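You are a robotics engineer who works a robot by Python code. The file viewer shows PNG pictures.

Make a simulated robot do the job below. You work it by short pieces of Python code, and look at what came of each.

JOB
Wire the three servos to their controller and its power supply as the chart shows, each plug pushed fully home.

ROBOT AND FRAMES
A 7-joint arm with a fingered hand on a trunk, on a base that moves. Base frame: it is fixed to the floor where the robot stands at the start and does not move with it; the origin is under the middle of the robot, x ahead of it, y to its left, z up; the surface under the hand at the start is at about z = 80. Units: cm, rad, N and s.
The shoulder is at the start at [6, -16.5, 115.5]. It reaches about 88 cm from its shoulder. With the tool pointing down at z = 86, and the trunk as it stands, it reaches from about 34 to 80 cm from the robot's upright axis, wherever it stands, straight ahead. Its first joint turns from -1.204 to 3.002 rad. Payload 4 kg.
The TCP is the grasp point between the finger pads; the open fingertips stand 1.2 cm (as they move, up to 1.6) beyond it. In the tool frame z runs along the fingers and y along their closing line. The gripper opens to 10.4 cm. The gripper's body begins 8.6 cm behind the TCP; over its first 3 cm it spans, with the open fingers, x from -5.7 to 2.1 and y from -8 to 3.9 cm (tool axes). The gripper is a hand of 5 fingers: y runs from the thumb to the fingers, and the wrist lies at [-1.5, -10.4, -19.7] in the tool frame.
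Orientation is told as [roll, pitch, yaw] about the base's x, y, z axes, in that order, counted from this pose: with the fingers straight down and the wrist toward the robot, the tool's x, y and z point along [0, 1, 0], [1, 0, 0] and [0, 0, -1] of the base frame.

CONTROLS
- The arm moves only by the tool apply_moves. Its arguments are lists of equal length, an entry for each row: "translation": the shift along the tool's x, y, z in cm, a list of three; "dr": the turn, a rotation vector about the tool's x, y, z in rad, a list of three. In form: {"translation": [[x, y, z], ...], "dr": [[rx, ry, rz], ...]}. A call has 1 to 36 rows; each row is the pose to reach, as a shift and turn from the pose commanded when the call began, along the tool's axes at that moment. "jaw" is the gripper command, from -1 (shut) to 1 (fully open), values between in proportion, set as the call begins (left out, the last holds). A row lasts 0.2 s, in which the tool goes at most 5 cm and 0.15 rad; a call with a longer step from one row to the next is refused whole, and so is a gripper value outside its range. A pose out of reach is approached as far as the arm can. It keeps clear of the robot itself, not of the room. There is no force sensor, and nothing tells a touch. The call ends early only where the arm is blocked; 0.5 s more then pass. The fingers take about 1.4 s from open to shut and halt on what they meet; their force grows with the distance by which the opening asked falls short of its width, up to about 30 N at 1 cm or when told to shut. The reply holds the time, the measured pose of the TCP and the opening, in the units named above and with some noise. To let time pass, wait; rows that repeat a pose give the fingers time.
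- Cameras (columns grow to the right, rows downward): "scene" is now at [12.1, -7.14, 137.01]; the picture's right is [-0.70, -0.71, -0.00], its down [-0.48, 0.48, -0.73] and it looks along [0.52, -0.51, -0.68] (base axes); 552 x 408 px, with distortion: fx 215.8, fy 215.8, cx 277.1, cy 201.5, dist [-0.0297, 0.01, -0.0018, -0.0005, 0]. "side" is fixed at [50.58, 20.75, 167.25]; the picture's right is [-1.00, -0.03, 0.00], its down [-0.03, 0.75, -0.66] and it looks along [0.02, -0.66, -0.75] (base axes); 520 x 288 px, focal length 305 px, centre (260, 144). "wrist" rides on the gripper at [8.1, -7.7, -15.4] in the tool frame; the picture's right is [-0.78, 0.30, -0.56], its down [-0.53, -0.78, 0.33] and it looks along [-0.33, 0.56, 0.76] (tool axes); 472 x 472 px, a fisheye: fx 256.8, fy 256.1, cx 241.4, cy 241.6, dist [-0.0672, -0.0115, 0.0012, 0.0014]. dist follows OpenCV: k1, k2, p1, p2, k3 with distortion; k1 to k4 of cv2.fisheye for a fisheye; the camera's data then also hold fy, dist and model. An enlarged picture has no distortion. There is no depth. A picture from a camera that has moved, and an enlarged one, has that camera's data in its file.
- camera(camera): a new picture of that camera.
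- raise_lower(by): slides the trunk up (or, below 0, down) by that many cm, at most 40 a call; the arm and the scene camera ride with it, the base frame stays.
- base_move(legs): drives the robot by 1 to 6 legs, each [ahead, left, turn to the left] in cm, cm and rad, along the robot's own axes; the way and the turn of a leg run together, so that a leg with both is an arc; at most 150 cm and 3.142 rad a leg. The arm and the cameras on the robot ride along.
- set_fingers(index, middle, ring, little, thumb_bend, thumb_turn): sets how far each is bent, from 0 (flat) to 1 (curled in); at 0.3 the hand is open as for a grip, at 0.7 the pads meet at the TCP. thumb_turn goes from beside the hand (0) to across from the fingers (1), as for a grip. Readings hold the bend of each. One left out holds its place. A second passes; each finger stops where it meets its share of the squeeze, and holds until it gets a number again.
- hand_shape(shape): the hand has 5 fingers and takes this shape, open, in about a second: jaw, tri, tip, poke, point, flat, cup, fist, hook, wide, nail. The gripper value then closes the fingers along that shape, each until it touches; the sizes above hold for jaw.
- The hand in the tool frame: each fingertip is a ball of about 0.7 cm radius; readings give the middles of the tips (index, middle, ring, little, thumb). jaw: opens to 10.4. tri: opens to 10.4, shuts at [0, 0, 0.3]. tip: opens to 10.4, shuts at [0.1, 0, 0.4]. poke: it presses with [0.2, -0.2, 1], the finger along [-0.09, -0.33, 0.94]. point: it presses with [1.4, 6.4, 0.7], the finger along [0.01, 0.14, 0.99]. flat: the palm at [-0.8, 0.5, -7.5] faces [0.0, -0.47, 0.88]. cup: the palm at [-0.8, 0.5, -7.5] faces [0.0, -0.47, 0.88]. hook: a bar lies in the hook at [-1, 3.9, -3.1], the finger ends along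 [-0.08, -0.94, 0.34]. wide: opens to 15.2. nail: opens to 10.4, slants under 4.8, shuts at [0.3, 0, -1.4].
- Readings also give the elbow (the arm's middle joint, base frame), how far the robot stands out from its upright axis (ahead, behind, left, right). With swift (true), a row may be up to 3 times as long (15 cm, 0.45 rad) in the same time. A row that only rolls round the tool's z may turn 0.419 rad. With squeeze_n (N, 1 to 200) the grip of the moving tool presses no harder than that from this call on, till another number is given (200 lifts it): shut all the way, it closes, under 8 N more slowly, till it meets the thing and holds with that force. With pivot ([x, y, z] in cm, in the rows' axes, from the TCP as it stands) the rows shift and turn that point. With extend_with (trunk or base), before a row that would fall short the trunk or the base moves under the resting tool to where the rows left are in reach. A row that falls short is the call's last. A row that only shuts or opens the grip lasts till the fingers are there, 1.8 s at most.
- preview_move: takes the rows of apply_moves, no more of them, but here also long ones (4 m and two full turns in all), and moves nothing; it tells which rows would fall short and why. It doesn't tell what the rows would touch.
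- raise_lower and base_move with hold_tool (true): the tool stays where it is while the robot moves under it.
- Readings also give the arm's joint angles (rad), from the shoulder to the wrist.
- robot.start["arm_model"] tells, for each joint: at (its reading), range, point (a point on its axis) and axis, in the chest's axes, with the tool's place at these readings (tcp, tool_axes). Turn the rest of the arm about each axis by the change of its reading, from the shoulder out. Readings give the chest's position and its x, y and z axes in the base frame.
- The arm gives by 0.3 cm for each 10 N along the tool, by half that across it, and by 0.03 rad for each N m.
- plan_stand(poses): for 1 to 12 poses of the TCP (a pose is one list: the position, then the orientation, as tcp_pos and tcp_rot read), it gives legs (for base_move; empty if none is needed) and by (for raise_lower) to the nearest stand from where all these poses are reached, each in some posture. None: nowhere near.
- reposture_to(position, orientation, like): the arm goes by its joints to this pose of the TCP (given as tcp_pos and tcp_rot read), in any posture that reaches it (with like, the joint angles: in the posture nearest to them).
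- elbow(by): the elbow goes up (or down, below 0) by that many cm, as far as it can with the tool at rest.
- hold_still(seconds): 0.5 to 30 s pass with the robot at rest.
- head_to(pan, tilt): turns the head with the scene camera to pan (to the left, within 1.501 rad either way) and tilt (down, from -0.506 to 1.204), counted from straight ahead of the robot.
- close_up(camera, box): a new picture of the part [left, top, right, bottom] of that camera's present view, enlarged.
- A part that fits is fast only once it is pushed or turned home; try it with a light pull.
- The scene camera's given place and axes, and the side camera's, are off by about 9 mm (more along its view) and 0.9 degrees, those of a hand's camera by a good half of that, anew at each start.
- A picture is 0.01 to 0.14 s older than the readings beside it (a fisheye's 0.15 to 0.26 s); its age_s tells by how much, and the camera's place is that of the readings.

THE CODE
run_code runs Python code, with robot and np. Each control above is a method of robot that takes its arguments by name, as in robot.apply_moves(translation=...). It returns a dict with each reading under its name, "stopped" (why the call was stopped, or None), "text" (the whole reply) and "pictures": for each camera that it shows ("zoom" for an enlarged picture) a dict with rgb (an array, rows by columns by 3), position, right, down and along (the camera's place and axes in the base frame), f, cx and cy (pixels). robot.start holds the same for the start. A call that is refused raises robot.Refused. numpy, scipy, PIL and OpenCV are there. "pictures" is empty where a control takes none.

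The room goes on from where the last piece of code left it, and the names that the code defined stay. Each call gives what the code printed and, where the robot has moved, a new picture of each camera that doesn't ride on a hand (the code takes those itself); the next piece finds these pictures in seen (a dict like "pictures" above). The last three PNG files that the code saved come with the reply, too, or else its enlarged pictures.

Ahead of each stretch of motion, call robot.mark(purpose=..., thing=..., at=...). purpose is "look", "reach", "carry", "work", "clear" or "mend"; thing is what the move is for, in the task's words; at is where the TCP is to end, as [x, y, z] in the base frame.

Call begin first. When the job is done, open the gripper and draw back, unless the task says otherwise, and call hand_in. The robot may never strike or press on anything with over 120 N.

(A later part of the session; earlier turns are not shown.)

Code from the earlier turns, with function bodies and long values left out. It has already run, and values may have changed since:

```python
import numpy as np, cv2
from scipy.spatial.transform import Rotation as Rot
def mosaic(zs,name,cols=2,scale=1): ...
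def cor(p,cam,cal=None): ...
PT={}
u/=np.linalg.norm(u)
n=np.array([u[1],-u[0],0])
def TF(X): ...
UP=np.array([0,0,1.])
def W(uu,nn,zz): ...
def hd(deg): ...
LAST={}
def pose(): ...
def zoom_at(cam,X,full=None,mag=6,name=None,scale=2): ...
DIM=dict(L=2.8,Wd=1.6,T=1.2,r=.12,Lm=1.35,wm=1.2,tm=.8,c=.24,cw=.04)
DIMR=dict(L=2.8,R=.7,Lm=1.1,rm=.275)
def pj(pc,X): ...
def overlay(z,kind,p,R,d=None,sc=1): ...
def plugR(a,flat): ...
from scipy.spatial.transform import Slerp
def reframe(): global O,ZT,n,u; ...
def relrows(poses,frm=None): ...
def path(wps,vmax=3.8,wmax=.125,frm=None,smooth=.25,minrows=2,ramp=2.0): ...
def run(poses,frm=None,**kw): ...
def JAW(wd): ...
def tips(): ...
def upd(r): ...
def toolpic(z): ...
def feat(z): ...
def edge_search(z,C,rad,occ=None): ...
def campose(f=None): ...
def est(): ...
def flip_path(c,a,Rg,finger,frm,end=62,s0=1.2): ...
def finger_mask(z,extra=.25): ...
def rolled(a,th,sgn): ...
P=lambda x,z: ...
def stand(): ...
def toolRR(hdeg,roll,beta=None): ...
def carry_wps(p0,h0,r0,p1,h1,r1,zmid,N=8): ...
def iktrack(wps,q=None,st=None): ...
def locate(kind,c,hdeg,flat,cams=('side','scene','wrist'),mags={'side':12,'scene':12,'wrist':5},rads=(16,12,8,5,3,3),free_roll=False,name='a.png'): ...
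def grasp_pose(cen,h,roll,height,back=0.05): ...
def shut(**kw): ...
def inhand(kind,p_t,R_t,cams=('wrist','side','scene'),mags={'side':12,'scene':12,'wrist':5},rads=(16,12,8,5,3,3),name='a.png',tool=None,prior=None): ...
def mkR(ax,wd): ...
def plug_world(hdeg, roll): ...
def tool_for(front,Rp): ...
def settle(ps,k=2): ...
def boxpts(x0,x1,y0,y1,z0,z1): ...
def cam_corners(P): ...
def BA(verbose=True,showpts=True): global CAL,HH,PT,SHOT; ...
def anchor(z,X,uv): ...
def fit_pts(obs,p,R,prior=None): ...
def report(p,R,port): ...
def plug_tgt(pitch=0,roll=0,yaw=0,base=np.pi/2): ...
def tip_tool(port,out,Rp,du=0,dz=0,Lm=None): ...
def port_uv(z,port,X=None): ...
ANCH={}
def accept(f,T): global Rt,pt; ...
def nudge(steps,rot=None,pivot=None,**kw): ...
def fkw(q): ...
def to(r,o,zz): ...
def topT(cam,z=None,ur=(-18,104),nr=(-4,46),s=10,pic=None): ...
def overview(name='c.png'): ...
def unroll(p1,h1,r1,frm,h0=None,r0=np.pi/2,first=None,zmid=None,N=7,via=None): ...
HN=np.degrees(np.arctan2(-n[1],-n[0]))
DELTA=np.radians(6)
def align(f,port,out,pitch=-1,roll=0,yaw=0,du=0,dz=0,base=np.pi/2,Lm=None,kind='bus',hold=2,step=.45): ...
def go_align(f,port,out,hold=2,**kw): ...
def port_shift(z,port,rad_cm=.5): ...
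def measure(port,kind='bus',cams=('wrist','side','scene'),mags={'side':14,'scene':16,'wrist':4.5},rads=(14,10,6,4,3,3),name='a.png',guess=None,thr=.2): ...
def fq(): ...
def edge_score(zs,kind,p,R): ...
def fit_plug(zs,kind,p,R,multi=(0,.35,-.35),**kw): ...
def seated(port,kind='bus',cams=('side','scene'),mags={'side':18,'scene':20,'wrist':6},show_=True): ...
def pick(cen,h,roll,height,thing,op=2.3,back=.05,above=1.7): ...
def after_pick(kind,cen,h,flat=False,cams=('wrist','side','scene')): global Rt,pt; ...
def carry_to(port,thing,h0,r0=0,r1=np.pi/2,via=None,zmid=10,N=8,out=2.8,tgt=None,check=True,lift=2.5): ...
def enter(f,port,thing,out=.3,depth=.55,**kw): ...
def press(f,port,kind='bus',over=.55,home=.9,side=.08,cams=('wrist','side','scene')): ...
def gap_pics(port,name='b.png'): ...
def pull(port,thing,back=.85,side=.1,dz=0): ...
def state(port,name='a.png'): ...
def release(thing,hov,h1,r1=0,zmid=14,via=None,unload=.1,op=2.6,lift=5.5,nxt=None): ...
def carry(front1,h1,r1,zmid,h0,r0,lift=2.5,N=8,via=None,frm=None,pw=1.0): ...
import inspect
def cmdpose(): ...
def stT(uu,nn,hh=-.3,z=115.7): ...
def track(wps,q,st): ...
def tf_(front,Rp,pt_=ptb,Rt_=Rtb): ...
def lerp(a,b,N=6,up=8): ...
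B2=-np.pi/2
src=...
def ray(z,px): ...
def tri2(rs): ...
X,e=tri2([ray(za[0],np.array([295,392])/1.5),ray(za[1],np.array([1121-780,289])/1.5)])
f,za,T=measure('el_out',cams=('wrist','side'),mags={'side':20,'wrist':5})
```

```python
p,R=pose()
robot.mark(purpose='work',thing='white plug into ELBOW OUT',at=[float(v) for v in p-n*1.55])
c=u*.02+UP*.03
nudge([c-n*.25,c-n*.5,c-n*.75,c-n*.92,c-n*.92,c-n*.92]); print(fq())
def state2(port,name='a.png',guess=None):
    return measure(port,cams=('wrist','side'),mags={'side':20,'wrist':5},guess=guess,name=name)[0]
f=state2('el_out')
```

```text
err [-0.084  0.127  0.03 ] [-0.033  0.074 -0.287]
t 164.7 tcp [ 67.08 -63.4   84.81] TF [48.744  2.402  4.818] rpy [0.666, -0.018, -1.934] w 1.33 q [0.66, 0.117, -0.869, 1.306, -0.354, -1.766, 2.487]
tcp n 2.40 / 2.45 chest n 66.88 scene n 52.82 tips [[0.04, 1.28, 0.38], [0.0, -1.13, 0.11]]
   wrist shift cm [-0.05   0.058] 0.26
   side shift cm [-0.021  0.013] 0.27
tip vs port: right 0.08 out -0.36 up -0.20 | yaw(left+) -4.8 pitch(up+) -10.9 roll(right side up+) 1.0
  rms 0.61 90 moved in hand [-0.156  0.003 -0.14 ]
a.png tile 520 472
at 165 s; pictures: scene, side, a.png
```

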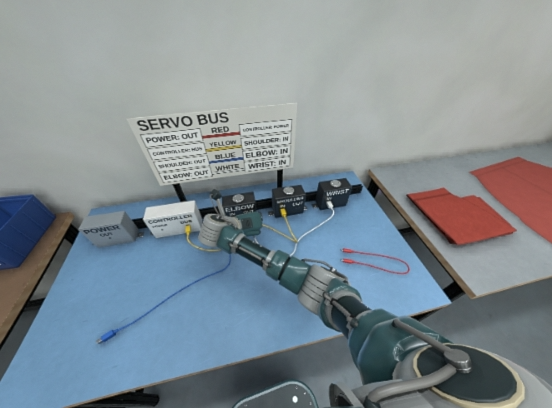

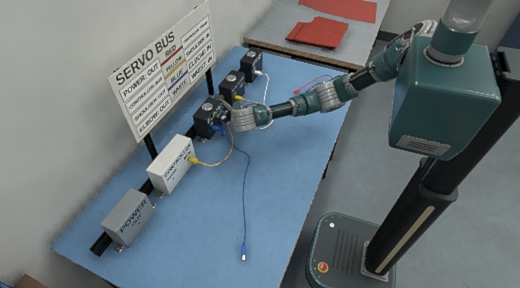

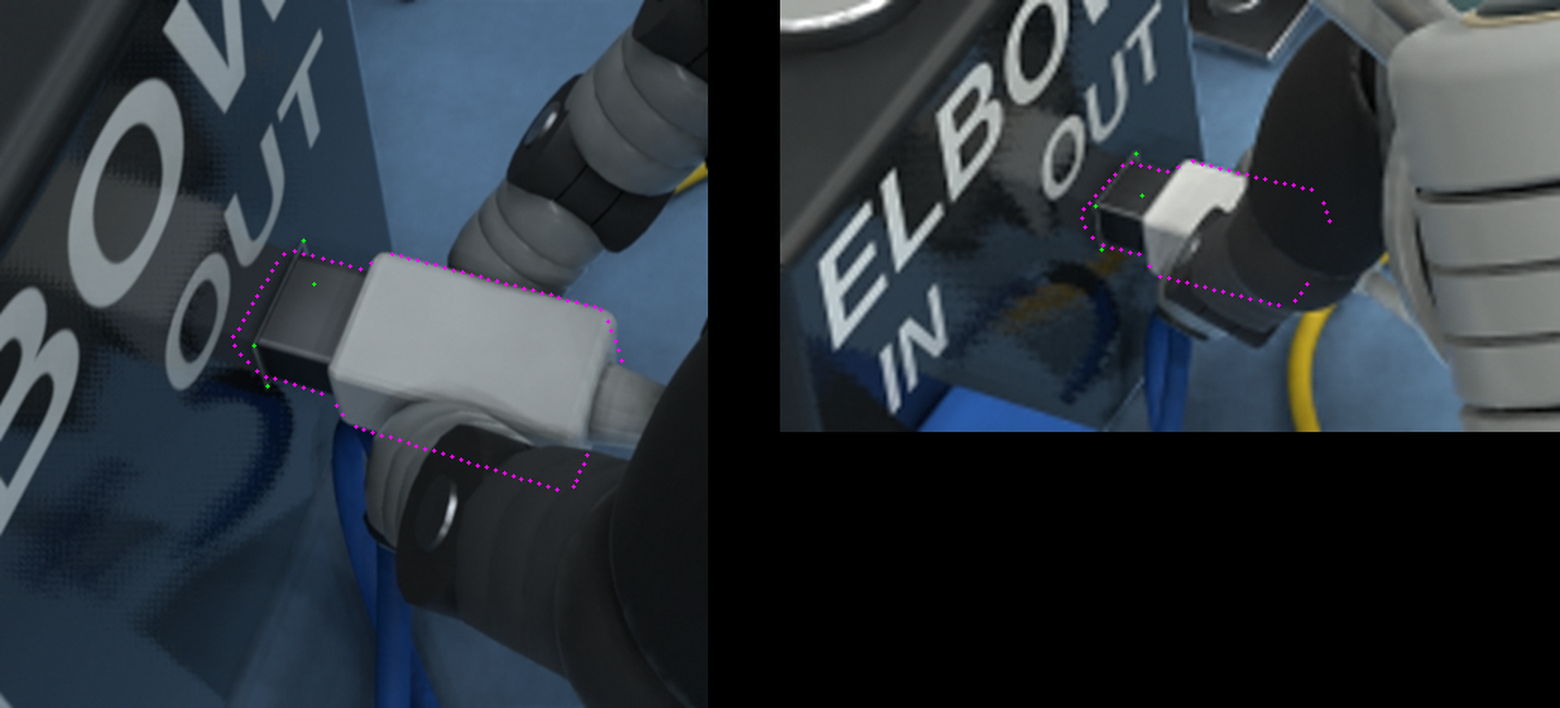

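```python
def wire(z,p,R,col,im,s):
    L,Wd,Tk=DIM['L'],DIM['Wd'],DIM['T']; r=.04
    V=np.array([[x,y,zz] for x in(-r,-L+r) for y in(-Wd/2+r,Wd/2-r) for zz in(-Tk/2+r,Tk/2-r)]); q=(pj(cor(z,z['cam']),V@R.T+p)+.5)*s-.5
    for i in range(8):
        for j in range(i):
            if bin(i^j).count('1')==1: cv2.line(im,tuple((q[i]*16).round().astype(int)),tuple((q[j]*16).round().astype(int)),col,1,cv2.LINE_AA,4)
f,za,T=measure('el_out',cams=('wrist','side'),mags={'side':24,'wrist':6},name=None)
def holeprior(port,w=250):
    def pr(p,R):
        t=-((p-PT[port])@n)/(R[:,0]@n); m=p+R[:,0]*t-PT[port]; return [m@u*w,m[2]*w]
    return pr
f2=fit_plug(za,'bus',PT['el_out']+n*.95,plug_tgt(0,0,0,B2),prior=holeprior('el_out'),rads=(8,5,3,3),multi=(0,)); report(f2['p'],f2['R'],'el_out'); print(f2['rms'],f2['n'])
from PIL import Image
out=[]
for ff in (f,f2):
    z=za[0]; im=cv2.resize(np.ascontiguousarray(z['rgb']),None,fx=2,fy=2,interpolation=cv2.INTER_CUBIC); wire(z,ff['p'],ff['R'],(255,0,0),im,2); out.append(im[150:750])
Image.fromarray(np.hstack(out)).save('b.png')
```

```text
wrist shift cm [-0.055  0.046] 0.28
   side shift cm [-0.021  0.014] 0.27
tip vs port: right 0.15 out -0.26 up -0.34 | yaw(left+) -9.2 pitch(up+) -18.6 roll(right side up+) 2.1
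  rms 0.73 108 moved in hand [-0.176 -0.016 -0.189]
tip vs port: right 0.00 out -0.43 up -0.03 | yaw(left+) -1.0 pitch(up+) -3.3 roll(right side up+) 2.4
0.6619087909724192 103
at 165 s; pictures: b.png
```

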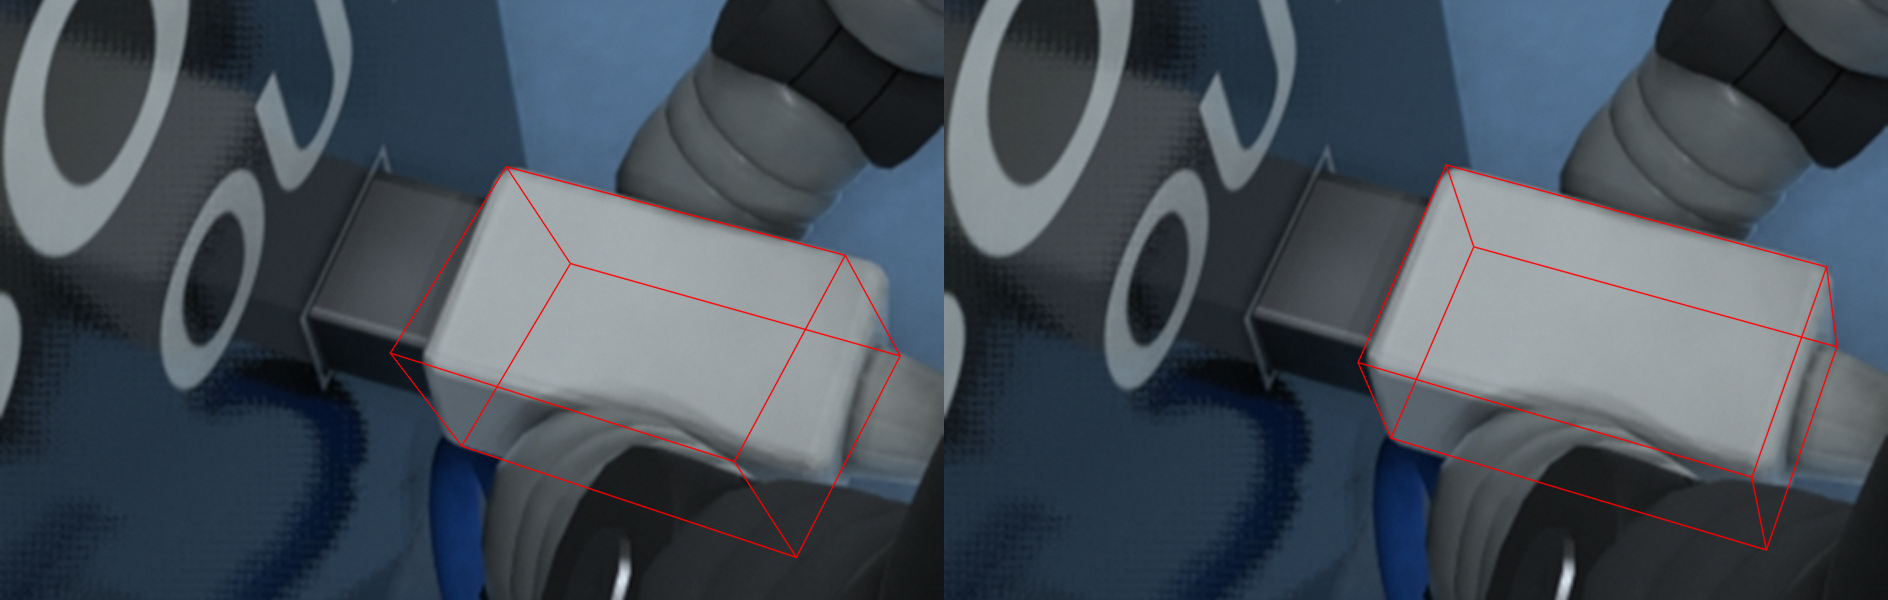

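```python
def bodyfit(za,port,gap,base=B2,kind='bus',rads=(8,5,3,3),w=250):
    D=DIM if kind=='bus' else DIMR; keep=dict(D)
    D.update(Lm=.03,c=.01,cw=.01)
    try:
        f=fit_plug(za,kind,PT[port]+n*gap,plug_tgt(0,0,0,base),prior=holeprior(port,w),rads=rads,multi=(0,.2,-.2)); ims=[overlay(z,kind,f['p'],f['R']) for z in za]
    finally:
        D.clear(); D.update(keep)
    return f,ims
def state2(port,gap,cams=('wrist','side'),name='a.png',base=B2,mags={'side':22,'wrist':6,'scene':20},kind='bus'):
    za=[]
    for cm in cams:
        z=zoom_at(cm,PT[port]+n*1.5,mag=mags[cm]); sh,s,sc=port_shift(z,port,.5 if cm=='wrist' else .3); z=dict(z)
        if s>.22: ANCH[cm,port]=sh/sc
        else: sh=ANCH.get((cm,port),np.zeros(2))*sc
        z['cx']+=sh[0]; z['cy']+=sh[1]; print('  ',cm,np.round(sh/sc,2),round(s,2),end=''); za.append(finger_mask(z,.1))
    print()
    for zs in ([za[:1]] if len(za)>1 else [])+[za]:
        f,ims=bodyfit(zs,port,gap,base,kind); (report if kind=='bus' else report_r)(f['p'],f['R'],port); print('   gap',round((f['p']-PT[port])@n,2),'rms',round(f['rms'],2),f['n'])
    mosaic(ims,name,len(ims),1 if len(ims)>2 else 1.5); return f
f=state2('el_out',.9)
```

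```text
wrist [-0.05  0.05] 0.29   side [-0.02  0.01] 0.26
tip vs port: right -0.01 out -0.46 up 0.00 | yaw(left+) 1.0 pitch(up+) 0.8 roll(right side up+) 1.3
   gap 0.84 rms 0.58 49
tip vs port: right -0.01 out -0.45 up 0.00 | yaw(left+) 0.8 pitch(up+) 0.5 roll(right side up+) 1.9
   gap 0.85 rms 0.64 60
a.png tile 520 472
at 165 s; pictures: a.png
```

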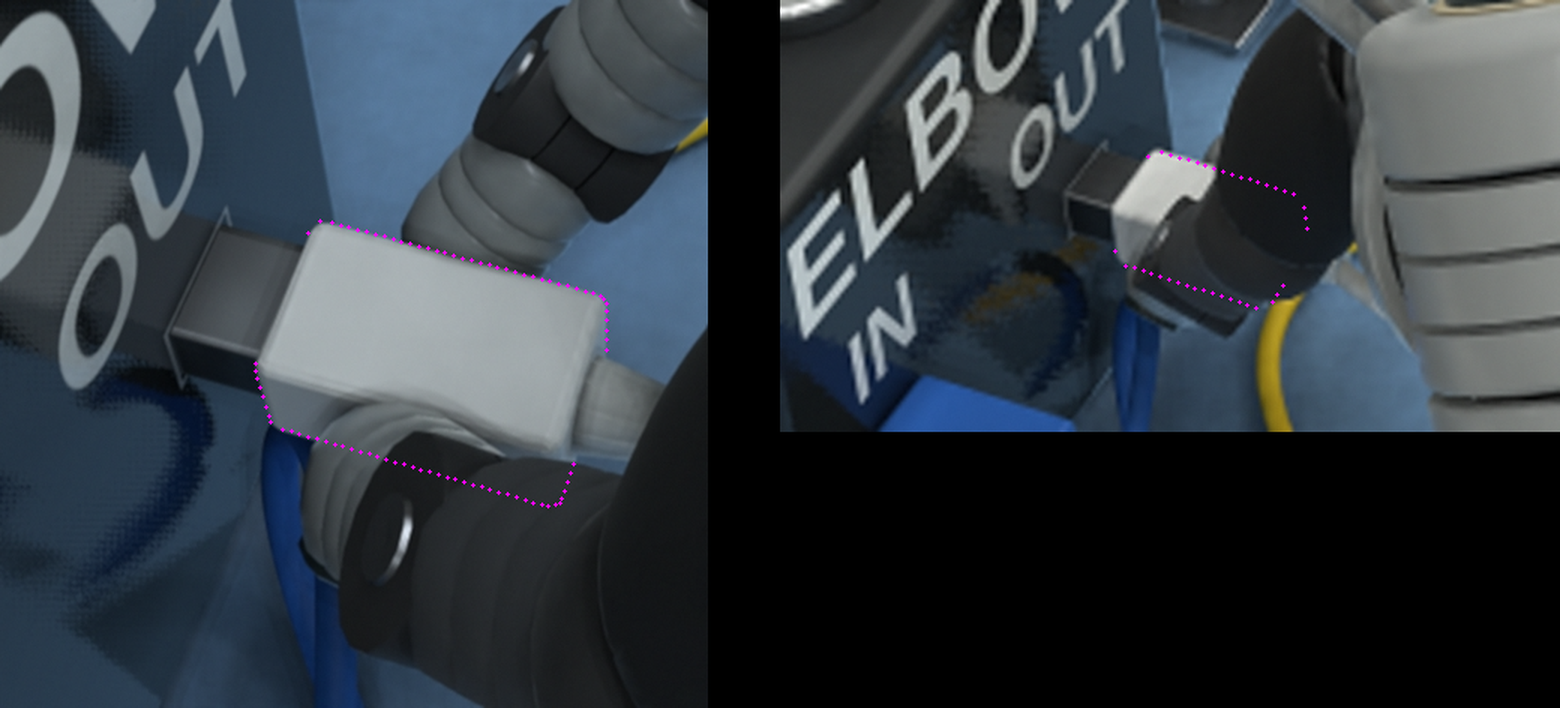

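```python
c=-u*.3-UP*.06
nudge([np.zeros(3),np.zeros(3),c*.3-n*.25,c*.7-n*.5,c-n*.75,c-n*.75,c-n*.75],jaw=-1,squeeze_n=200); print(fq())
f=state2('el_out',.45)
```

```text
err [-0.388  0.006 -0.05 ] [ 0.061  0.16  -0.29 ]
t 166.2 tcp [ 67.5 -63.4  84.7] TF [48.585  2.013  4.708] rpy [0.663, -0.018, -1.939] w 1.09 q [0.674, 0.099, -0.866, 1.267, -0.356, -1.754, 2.491]
tcp n 2.01 / 2.05 chest n 67.12 scene n 53.00 tips [[0.04, 1.37, 0.35], [0.02, -0.99, 0.2]]
   wrist [ 0.01 -0.07] 0.27   side [-0.02  0.  ] 0.25
tip vs port: right -0.02 out -0.81 up 0.04 | yaw(left+) 1.1 pitch(up+) 3.2 roll(right side up+) 1.6
   gap 0.49 rms 0.59 48
tip vs port: right -0.02 out -0.81 up 0.04 | yaw(left+) 1.0 pitch(up+) 3.2 roll(right side up+) 1.6
   gap 0.49 rms 0.57 55
a.png tile 520 472
at 166 s; pictures: scene, side, a.png
```

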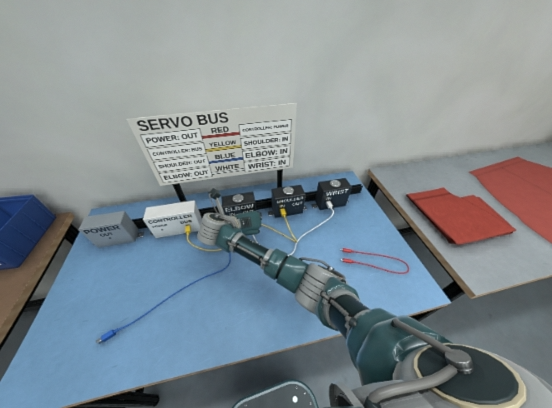

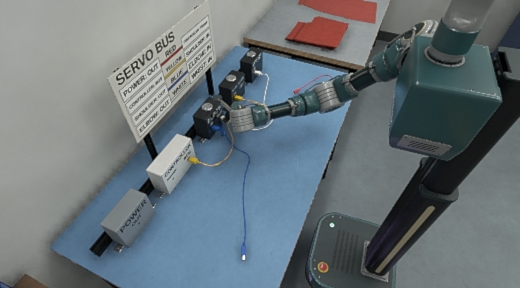

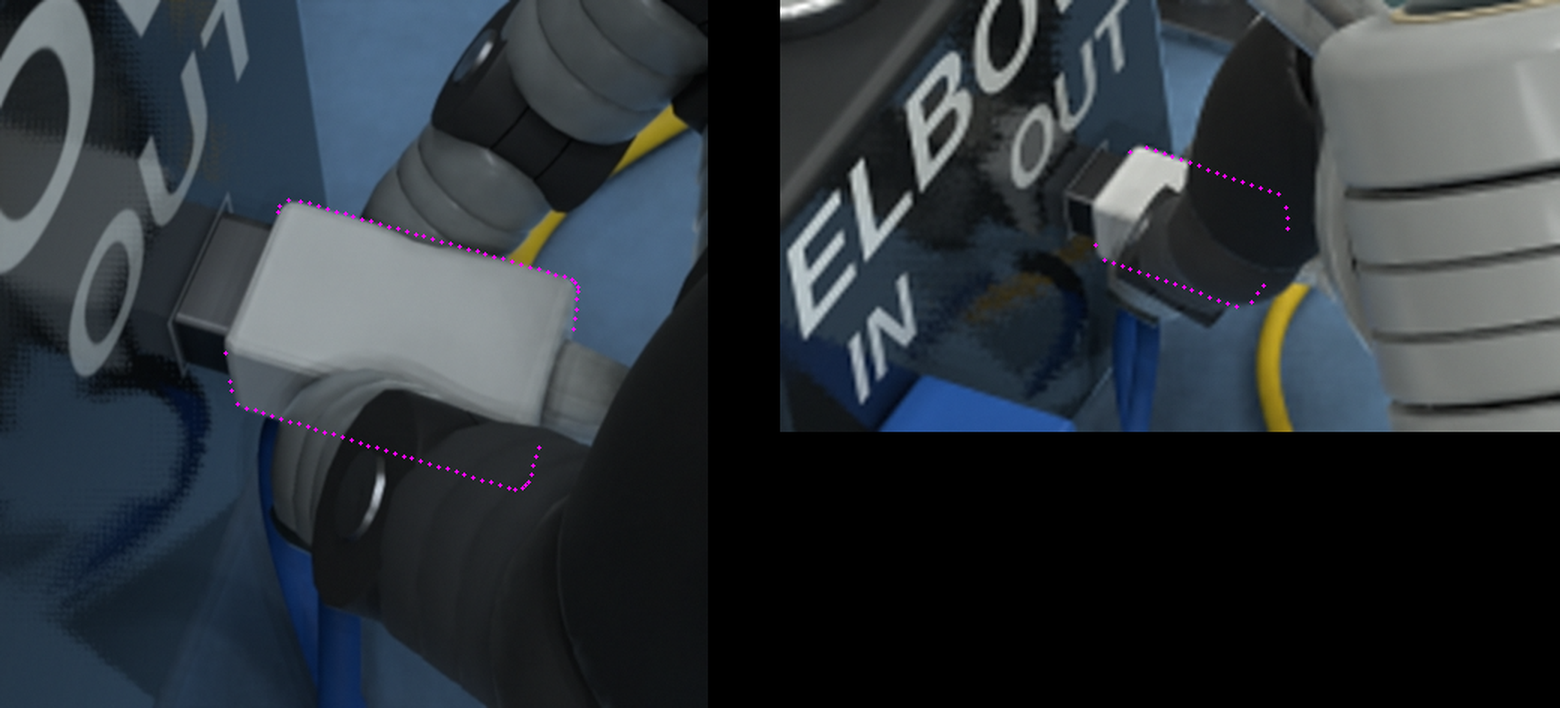

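```python
c=-u*.1+UP*.15
nudge([c-n*.05,c-n*.22,c-n*.38,c-n*.38,c-n*.38]); print(fq())
f=state2('el_out',.3)
```

```text
err [-0.14  -0.099 -0.07 ] [-0.066  0.148 -0.002]
t 167.5 tcp [ 67.75 -63.55  84.78] TF [48.63   1.725  4.788] rpy [0.661, -0.02, -1.939] w 1.1 q [0.682, 0.094, -0.86, 1.248, -0.354, -1.747, 2.487]
tcp n 1.73 / 1.67 chest n 67.08 scene n 52.96 tips [[0.04, 1.37, 0.35], [0.02, -0.99, 0.2]]
   wrist [-0.15 -0.16] 0.24   side [-0.02  0.  ] 0.05
tip vs port: right -0.01 out 0.01 up 0.01 | yaw(left+) -23.1 pitch(up+) -36.9 roll(right side up+) 27.2
   gap 0.97 rms 0.75 48
tip vs port: right -0.11 out -0.95 up 0.17 | yaw(left+) 6.4 pitch(up+) 9.9 roll(right side up+) 29.8
   gap 0.32 rms 0.73 32
a.png tile 520 472
at 167 s; pictures: scene, side, a.png
```

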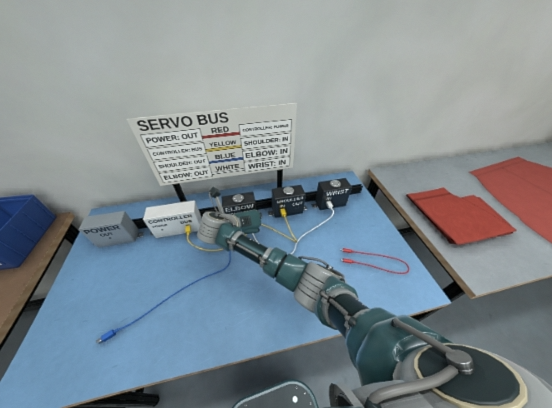

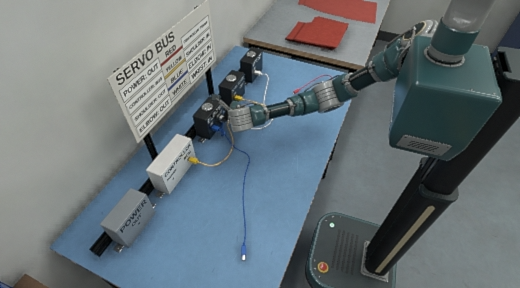

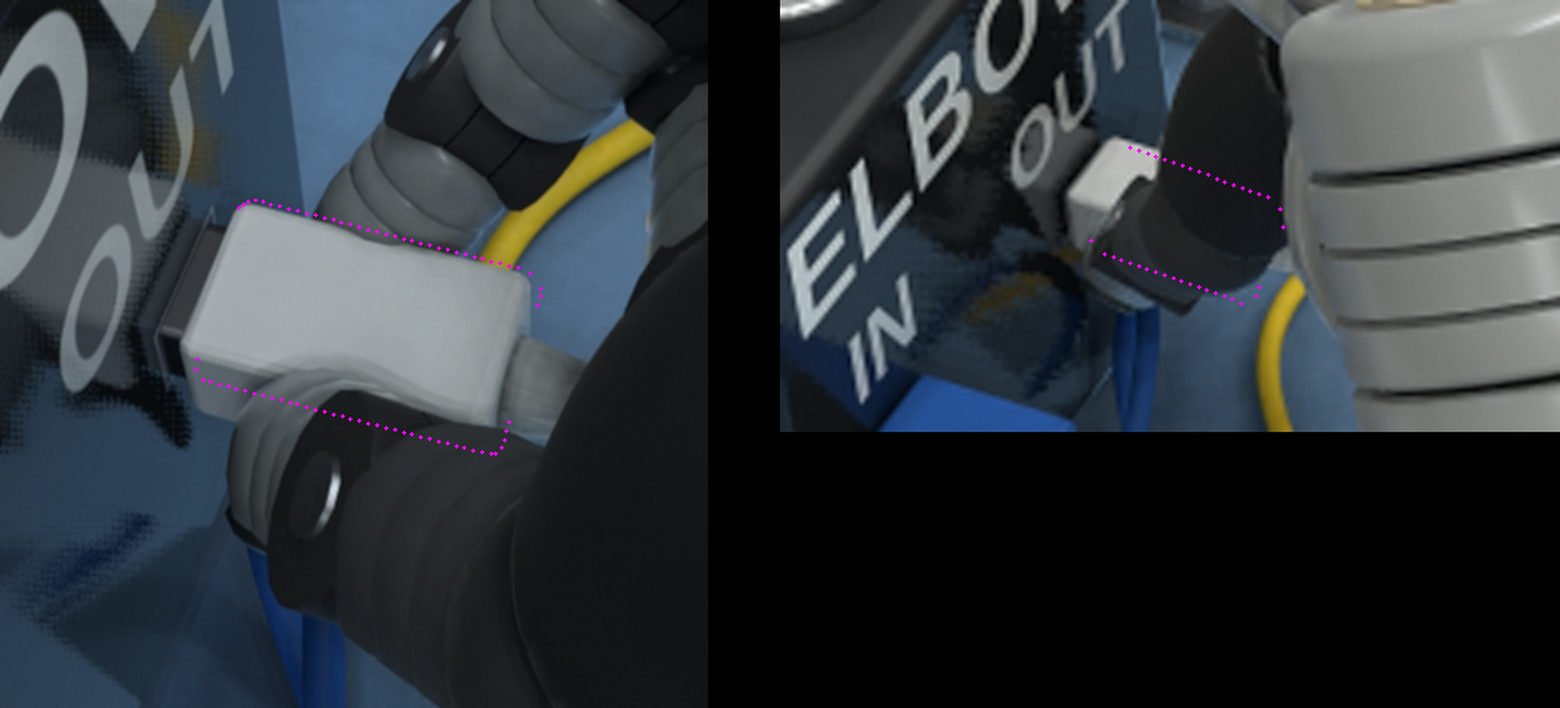

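```python
c=-u*.05
nudge([c-n*.2,c-n*.4,c-n*.52,c-n*.52,c-n*.52]); print(fq())
def gp(port,name='a.png',cams=('wrist','side')):
    m={'wrist':6,'side':22,'scene':20}; mosaic([zoom_at(c_,PT[port]+n*1.1,mag=m[c_]) for c_ in cams],name,len(cams),1.4 if len(cams)<3 else 1.1)
gp('el_out')
```

```text
err [-0.22   0.071  0.   ] [ 0.041  0.107 -0.06 ]
t 168.5 tcp [ 68.03 -63.63  84.78] TF [48.598  1.436  4.788] rpy [0.659, -0.02, -1.94] w 1.1 q [0.689, 0.087, -0.859, 1.229, -0.353, -1.74, 2.485]
tcp n 1.44 / 1.55 chest n 67.19 scene n 53.16 tips [[0.04, 1.37, 0.35], [0.02, -0.99, 0.2]]
a.png tile 520 472
at 169 s; pictures: scene, side, a.png
```

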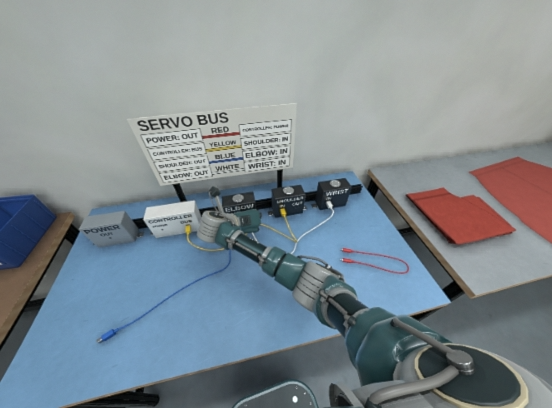

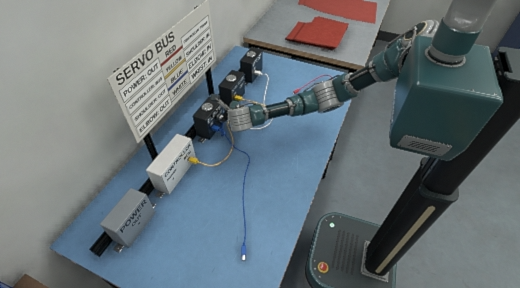

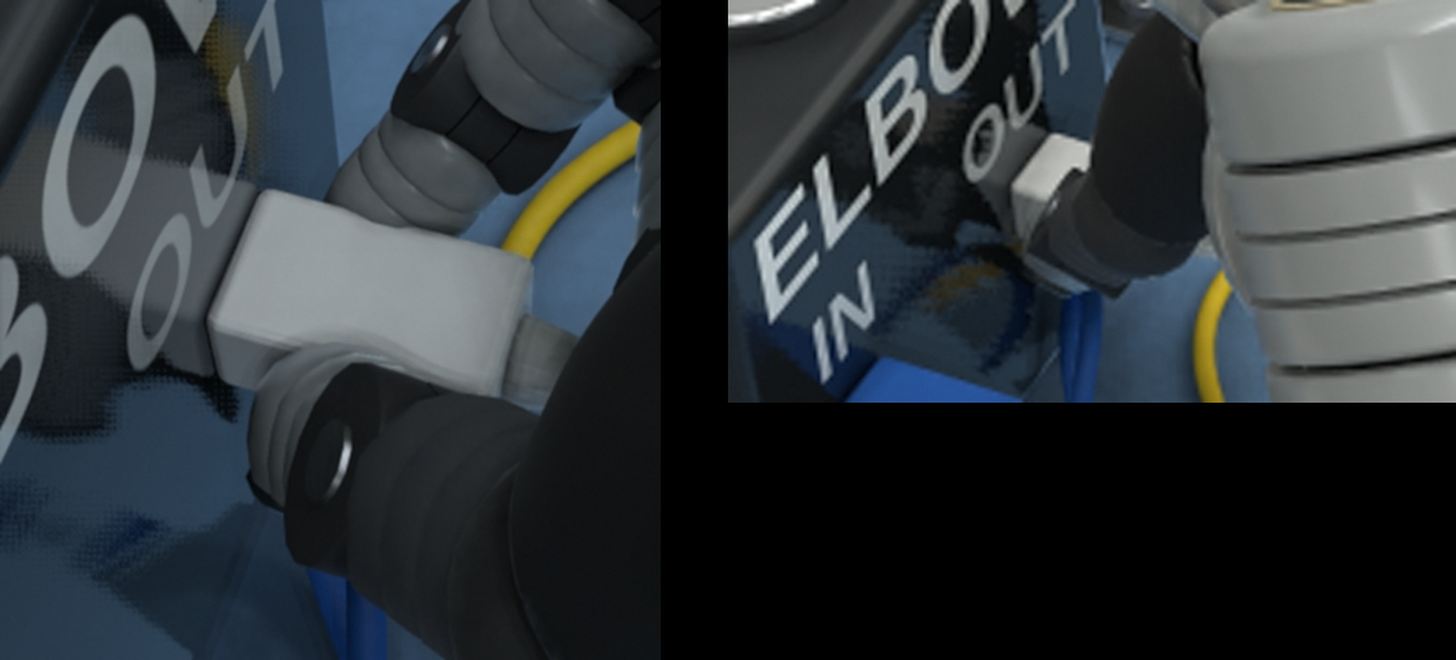

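```python
robot.mark(purpose='work',thing='white plug in ELBOW OUT',at=[float(v) for v in pose()[0]+n*.25]); c=u*.3; back=1.05
nudge([c*.5+n*back*.45,c+n*back*.85,c+n*back,c+n*back,c+n*back]); print(fq()); gp('el_out','b.png')
cenb,hb,f=locate('bus',W(6.4,30.8,.8),94.5,False,cams=('side','scene'),mags={'side':14,'scene':14},free_roll=True,rads=(14,10,8,5,3,3))
```

```text
err [ 0.925 -0.14   0.09 ] [ 0.038 -0.382  0.579]
t 169.6 tcp [ 67.87 -63.65  84.87] TF [48.677  1.576  4.878] rpy [0.665, -0.017, -1.93] w 1.09 q [0.67, 0.105, -0.859, 1.279, -0.361, -1.749, 2.482]
tcp n 1.58 / 1.70 chest n 66.74 scene n 52.56 tips [[0.09, 1.32, 0.36], [0.15, -1.14, 0.1]]
b.png tile 520 472
centre [ 56.679 -13.417  80.684] TF [ 6.425 30.96   0.692] heading 93.7 pitch -0.3 roll 90.3 rms 0.48 243
a.png tile 552 411
at 170 s; pictures: scene, side, b.png, a.png
```

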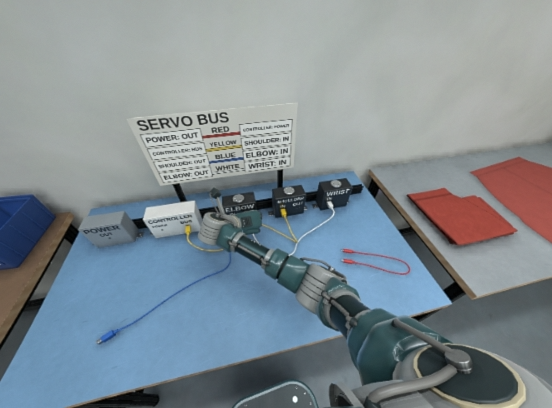

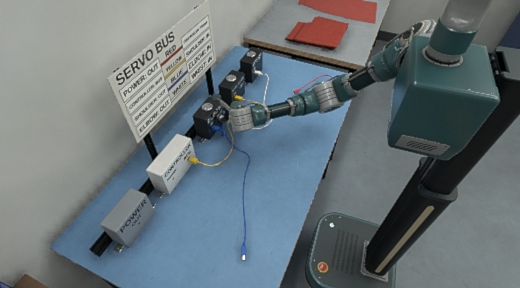

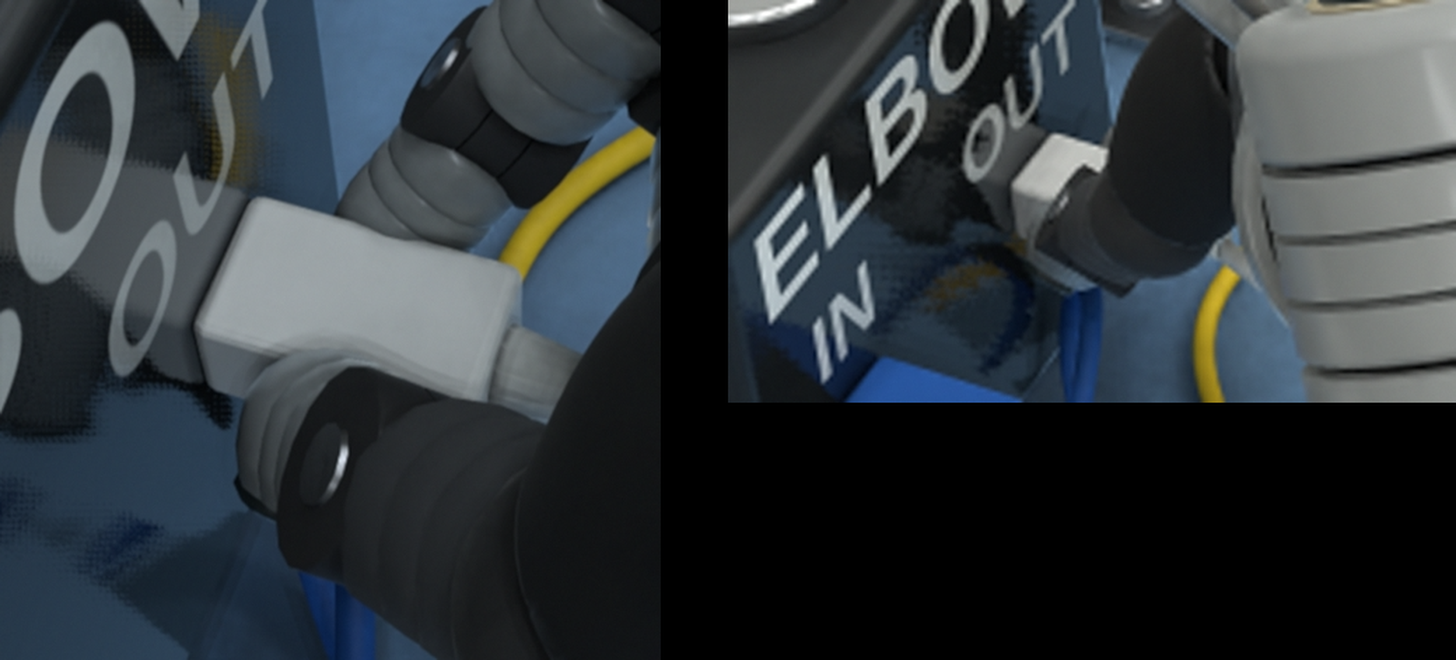

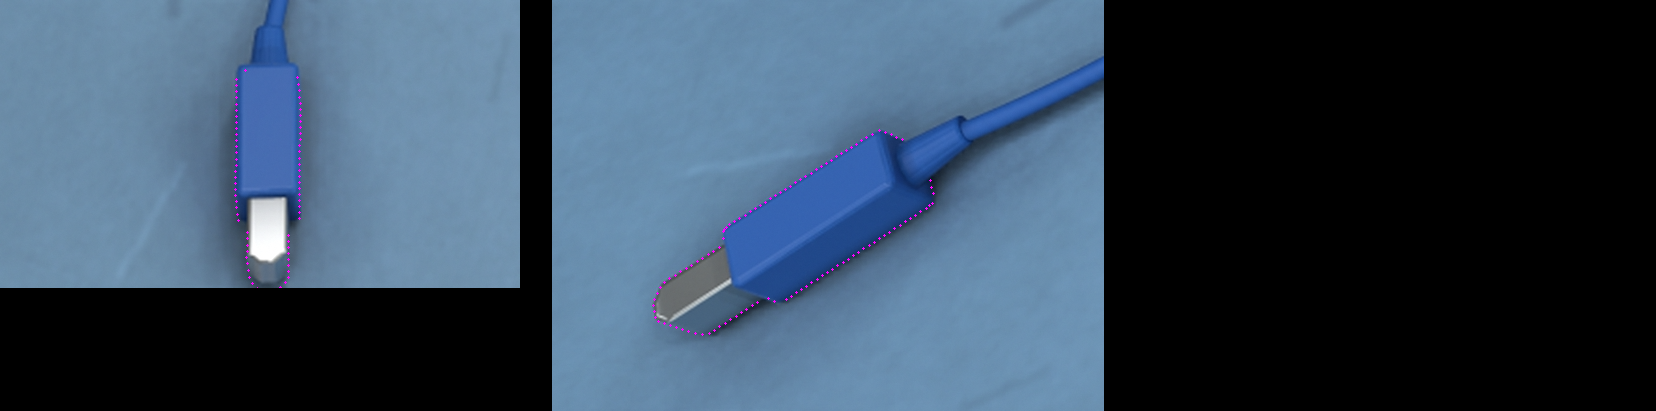

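```python
def release_td(thing,hov,Rh,zmid=12,unload=.15,op=2.8,via=None,N=6,first=None,dry=False):
    p,R=pose(); frm=(p,R); p1=p-n*unload
    wps=[(p1+s,R) for s in (first or [UP*1.6+n*.3,UP*4+n*2])]; a=wps[-1]; sl=Slerp([0,1],Rot.from_matrix([R,Rh]))
    for t in np.linspace(0,1,N+1)[1:]:
        q=a[0]*(1-t)+hov*t; q[2]+=(ZT+zmid-(a[0][2]+hov[2])/2)*np.sin(np.pi*t)
        if via is not None: q=q+via*np.sin(np.pi*t)
        wps.append((q,sl(t).as_matrix()))
    ps=[(p1,R),(p1,R)]+path(wps,frm=(p1,R),vmax=3.8,wmax=.135,smooth=.15)
    r=robot.preview_move(**relrows(ps[::-1][::2][::-1])); print(len(ps),r['text'][:200]); assert 'every row is in reach' in r['text']
    if dry: return wps
    robot.mark(purpose='clear',thing=thing,at=[float(v) for v in hov])
    return run(settle(ps,1),frm=frm,jaw=JAW(op))
cenb[2]=ZT+.8
g=grasp_pose(cenb,hb,-DELTA,.98,.05)
release_td('white plug; on to the blue plug',g[0]+UP*3.2,g[1],zmid=11,via=n*4,op=2.6)
print('elbow',TF(LAST['elbow']))
cenb2,hb2,f=locate('bus',cenb,hb,False,cams=('side','wrist'),mags={'side':12,'wrist':5},rads=(12,8,5,3,3))
overview()
```

```text
21 every row is in reach
fingertips at the last pose, as now bent (base frame): [[57.9, -13.1, 84.4], [56.2, -17.4, 89.0], [56.0, -19.1, 88.6], [56.0, -20.3, 88.5], [55.5, -13.3, 84.3]]
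err [-0.076  0.326 -0.056] [ 0.086 -0.011 -0.372]
t 174.6 tcp [ 56.63 -13.35  84.4 ] TF [ 6.381 31.03   4.408] rpy [0.56, -0.105, 0.058] w 2.8 q [0.787, -0.093, -1.539, 1.475, 0.147, -0.885, 1.578]
elbow [54.091 36.508 20.098]
centre [ 56.671 -13.251  80.901] TF [ 6.274 31.029  0.909] heading 93.7 pitch -0.1 roll 89.7 rms 0.57 141
a.png tile 520 472
c.png tile 1220 500
at 175 s; pictures: scene, side, a.png, c.png
```

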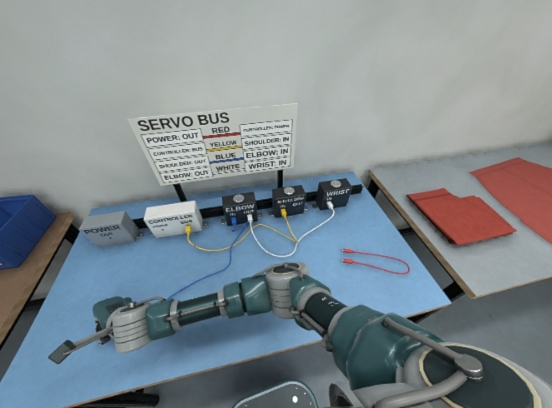

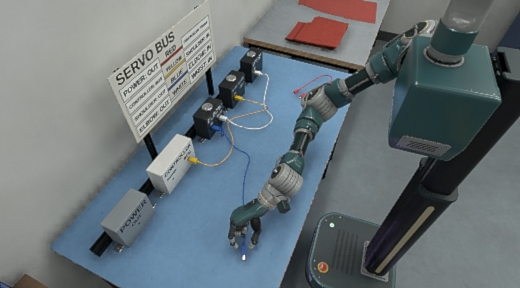

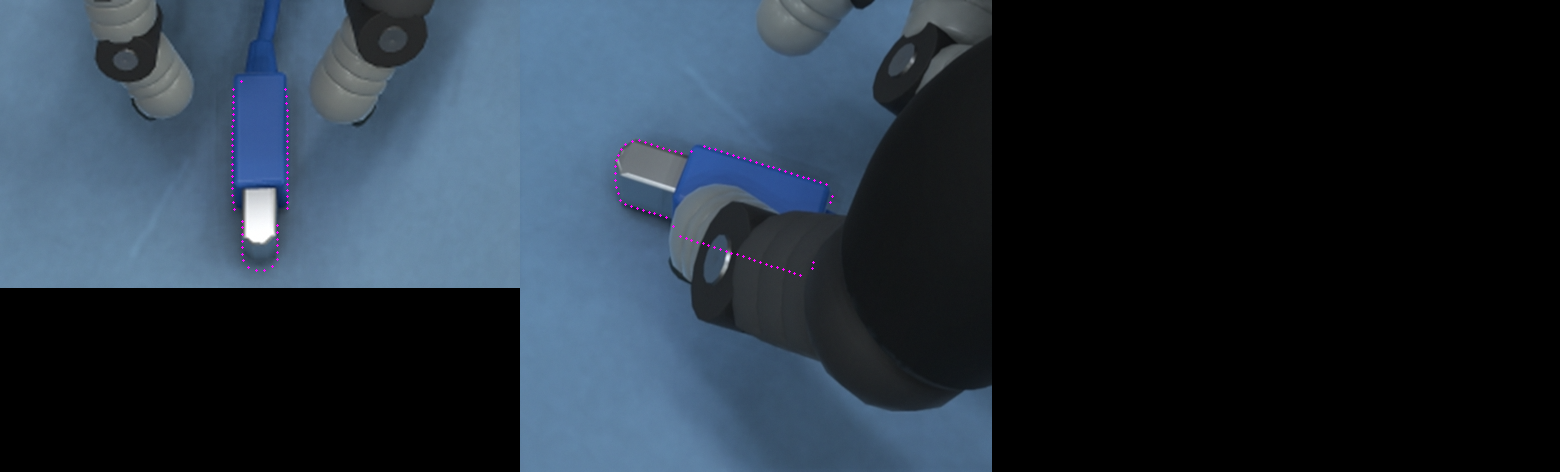

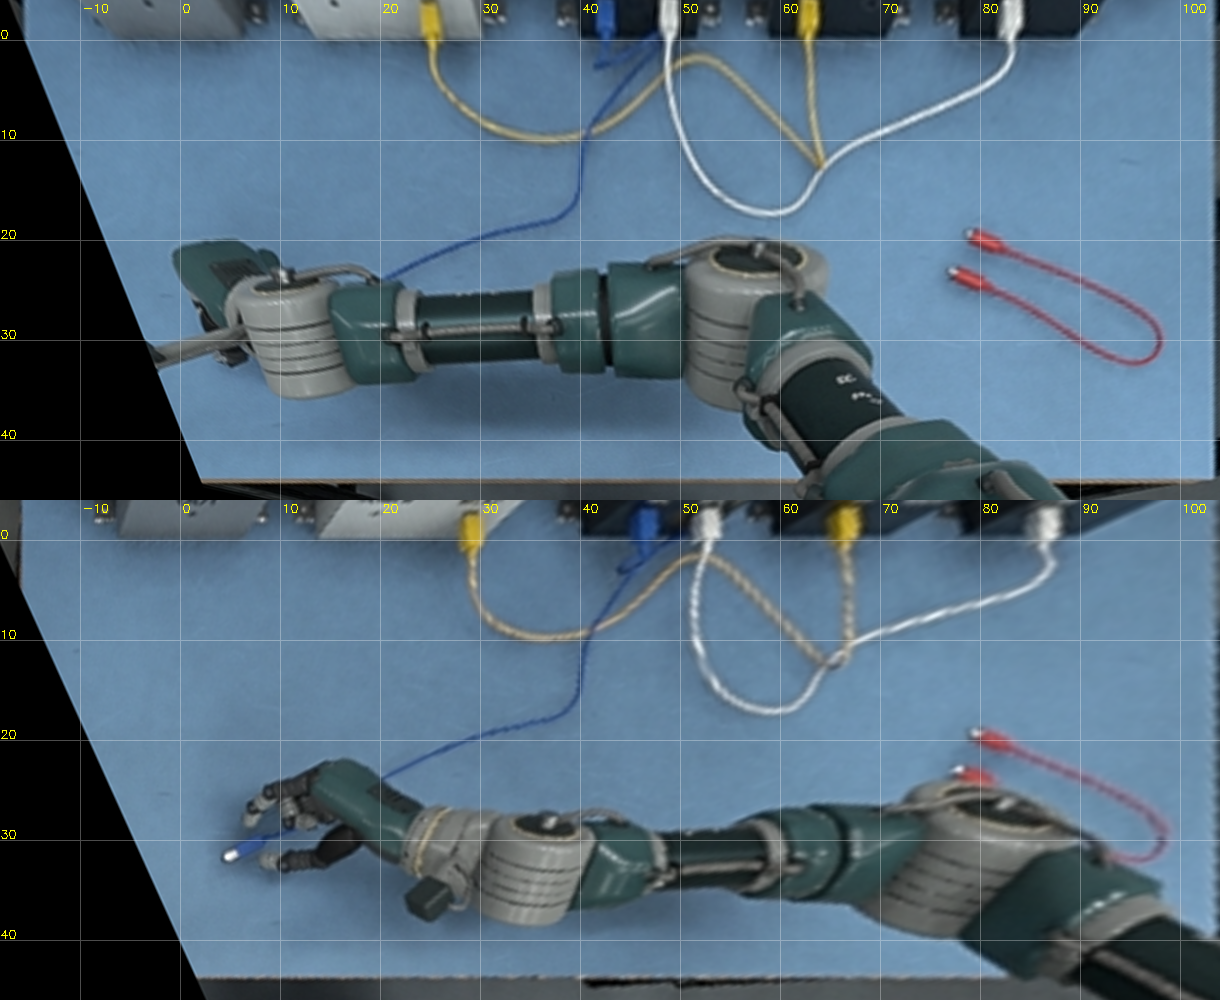

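```python
cenb=np.array([56.675,-13.31,ZT+.8]); hb=93.7
g=grasp_pose(cenb,hb,-DELTA,1.0,.05); frm=est()
robot.mark(purpose='reach',thing='blue plug',at=[float(v) for v in g[0]])
run(path([(g[0]+UP*1.5,g[1]),(g[0]+UP*.4,g[1])],frm=frm,vmax=2.2,wmax=.1,smooth=.15)+[g,g],frm=frm,jaw=JAW(2.3))
print('tips-centre',(tips()[[0,4]]-cenb)@plugR(hd(hb),False),cmdpose()[0]-pose()[0])
shut(squeeze_n=12)
f=after_pick('bus',cenb,hb,cams=('wrist','side'))
```

```text
reading vs camera pose [ 0.084  0.037 -0.053] [0.081 0.005 0.031]
err [ 0.008 -0.27   0.204] [0.185 0.226 0.217]
t 176.3 tcp [ 56.71 -13.84  81.48] TF [ 6.805 30.77   1.488] rpy [0.562, -0.101, 0.068] w 2.3 q [0.761, -0.086, -1.566, 1.412, 0.115, -0.806, 1.593]
tips-centre [[-0.346  0.585  1.971]
 [-0.289  0.247 -1.915]] [-0.056  0.096 -0.039]
t 177.4 tcp [ 56.72 -13.88  81.45] TF [ 6.838 30.746  1.458] rpy [0.562, -0.101, 0.068] w 0.81 q [0.761, -0.086, -1.566, 1.412, 0.115, -0.806, 1.593]
[[0.1, 0.98, 0.38], [-0.95, -0.4, -4.85], [-2.56, -0.67, -5.82], [-3.58, -0.79, -6.37], [0.11, -1.32, 0.32]] [0.68, 0.94, 0.97, 0.98, 0.65, 1.0]
('wrist', 'side') front [ 56.328 -11.87   80.875] TF [ 5.126 31.87   0.883] in tool [ 1.387 -0.285  1.44 ] axis [ 0.842 -0.013  0.539] wide [ 0.538  0.08  -0.839] rms 0.63 113 sd [0.006 0.007 0.012] [0.433 0.346 0.265]
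   heading 94.5 pitch -0.5 roll 88.7
a.png tile 520 472
tips in plug [[-1.761  0.363  1.247]
 [-1.76   0.239 -1.051]]
at 177 s; pictures: scene, side, a.png
```

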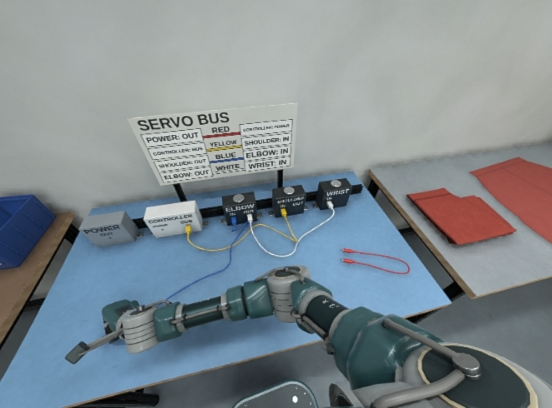

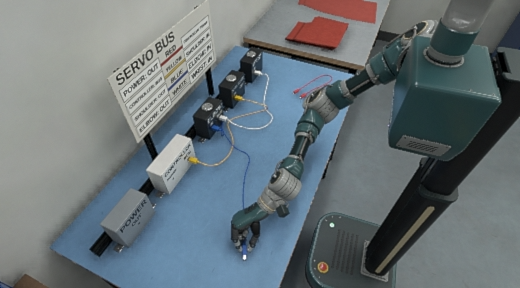

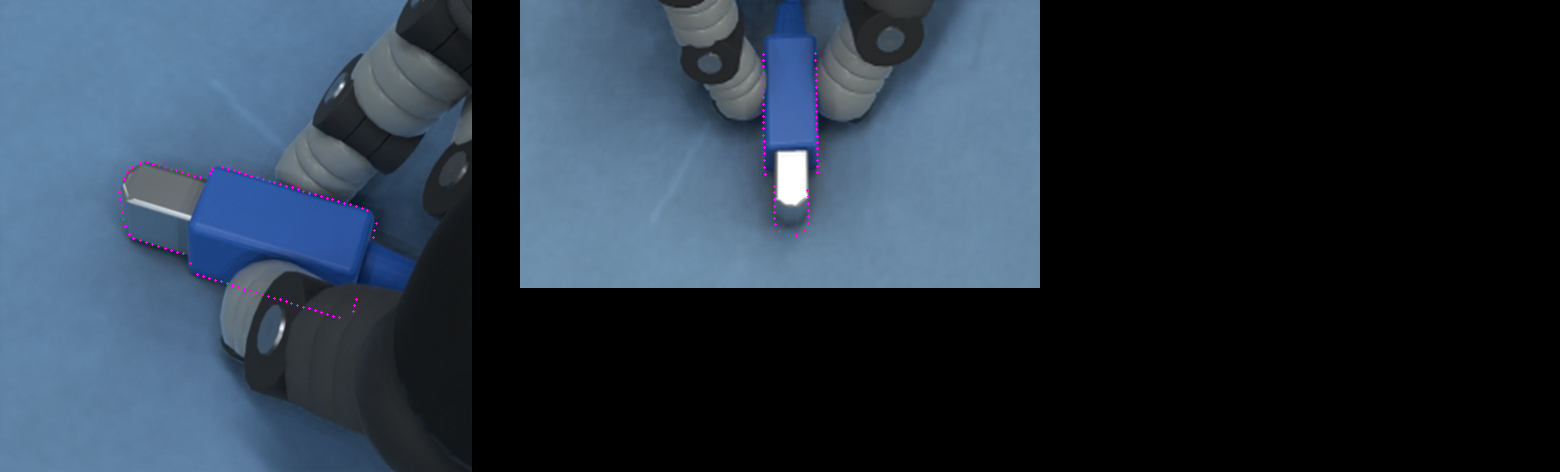

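```python
frm=est(); tgt=plug_tgt(-2,1.5)
wps=carry(PT['sh_out']+n*7+UP*2.5,HN,np.pi/2,ZT+13,94.5,0,frm=frm,via=n*4,N=10,lift=2.5,pw=.85)+[tool_for(PT['sh_out']+n*2.8+UP*.3,tgt)]
ps=path(wps,frm=frm,vmax=3.6,wmax=.13); print(len(ps)); r=robot.preview_move(**relrows(ps,frm)); print(r['text'])
q=iktrack(wps)
```

```text
reading vs camera pose [-0.059  0.178 -0.135] [-0.021 -0.096 -0.111]
25
every row is in reach
fingertips at the last pose, as now bent (base frame): [[57.9, -80.4, 84.1], [53.1, -82.5, 86.0], [51.4, -81.7, 86.4], [50.3, -81.2, 86.5], [58.0, -80.3, 86.4]]
[ 7. 31.  4.] [ 0.79 -0.07 -1.55  1.48  0.16 -0.86  1.58] 0.0 elbow [55. 36. 20.]
[13. 30.  7.] [ 0.77  0.04 -1.43  1.71  0.26 -1.22  1.74] 0.0 elbow [58. 36. 20.]
[20. 29.  9.] [ 0.74  0.15 -1.3   1.88  0.37 -1.43  1.88] 0.0 elbow [62. 36. 19.]
[26. 28. 11.] [ 0.7   0.28 -1.15  2.02  0.5  -1.56  2.01] 0.0 elbow [67. 37. 19.]
[32. 26. 12.] [ 0.63  0.42 -0.98  2.11  0.65 -1.6   2.12] 0.0 elbow [72. 39. 19.]
[38. 24. 13.] [ 0.54  0.56 -0.79  2.15  0.8  -1.57  2.21] 0.0 elbow [76. 42. 19.]
[44. 22. 13.] [ 0.43  0.7  -0.61  2.13  0.96 -1.47  2.25] 0.0 elbow [81. 45. 20.]
[50. 19. 12.] [ 0.3   0.8  -0.43  2.04  1.11 -1.35  2.24] 0.0 elbow [84. 49. 21.]
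[56. 16. 11.] [ 0.17  0.84 -0.27  1.9   1.25 -1.23  2.2 ] 0.0 elbow [85. 51. 21.]
[62. 13.  9.] [ 0.11  0.82 -0.15  1.71  1.38 -1.15  2.12] 0.0 elbow [85. 53. 21.]
[68.  9.  7.] [ 0.11  0.77 -0.05  1.49  1.49 -1.1   2.02] 0.0 elbow [84. 53. 20.]
[68.  5.  5.] [ 0.3   0.7  -0.15  1.28  1.44 -1.14  1.97] 0.0 elbow [82. 48. 19.]
at 177 s; pictures: scene, side
```

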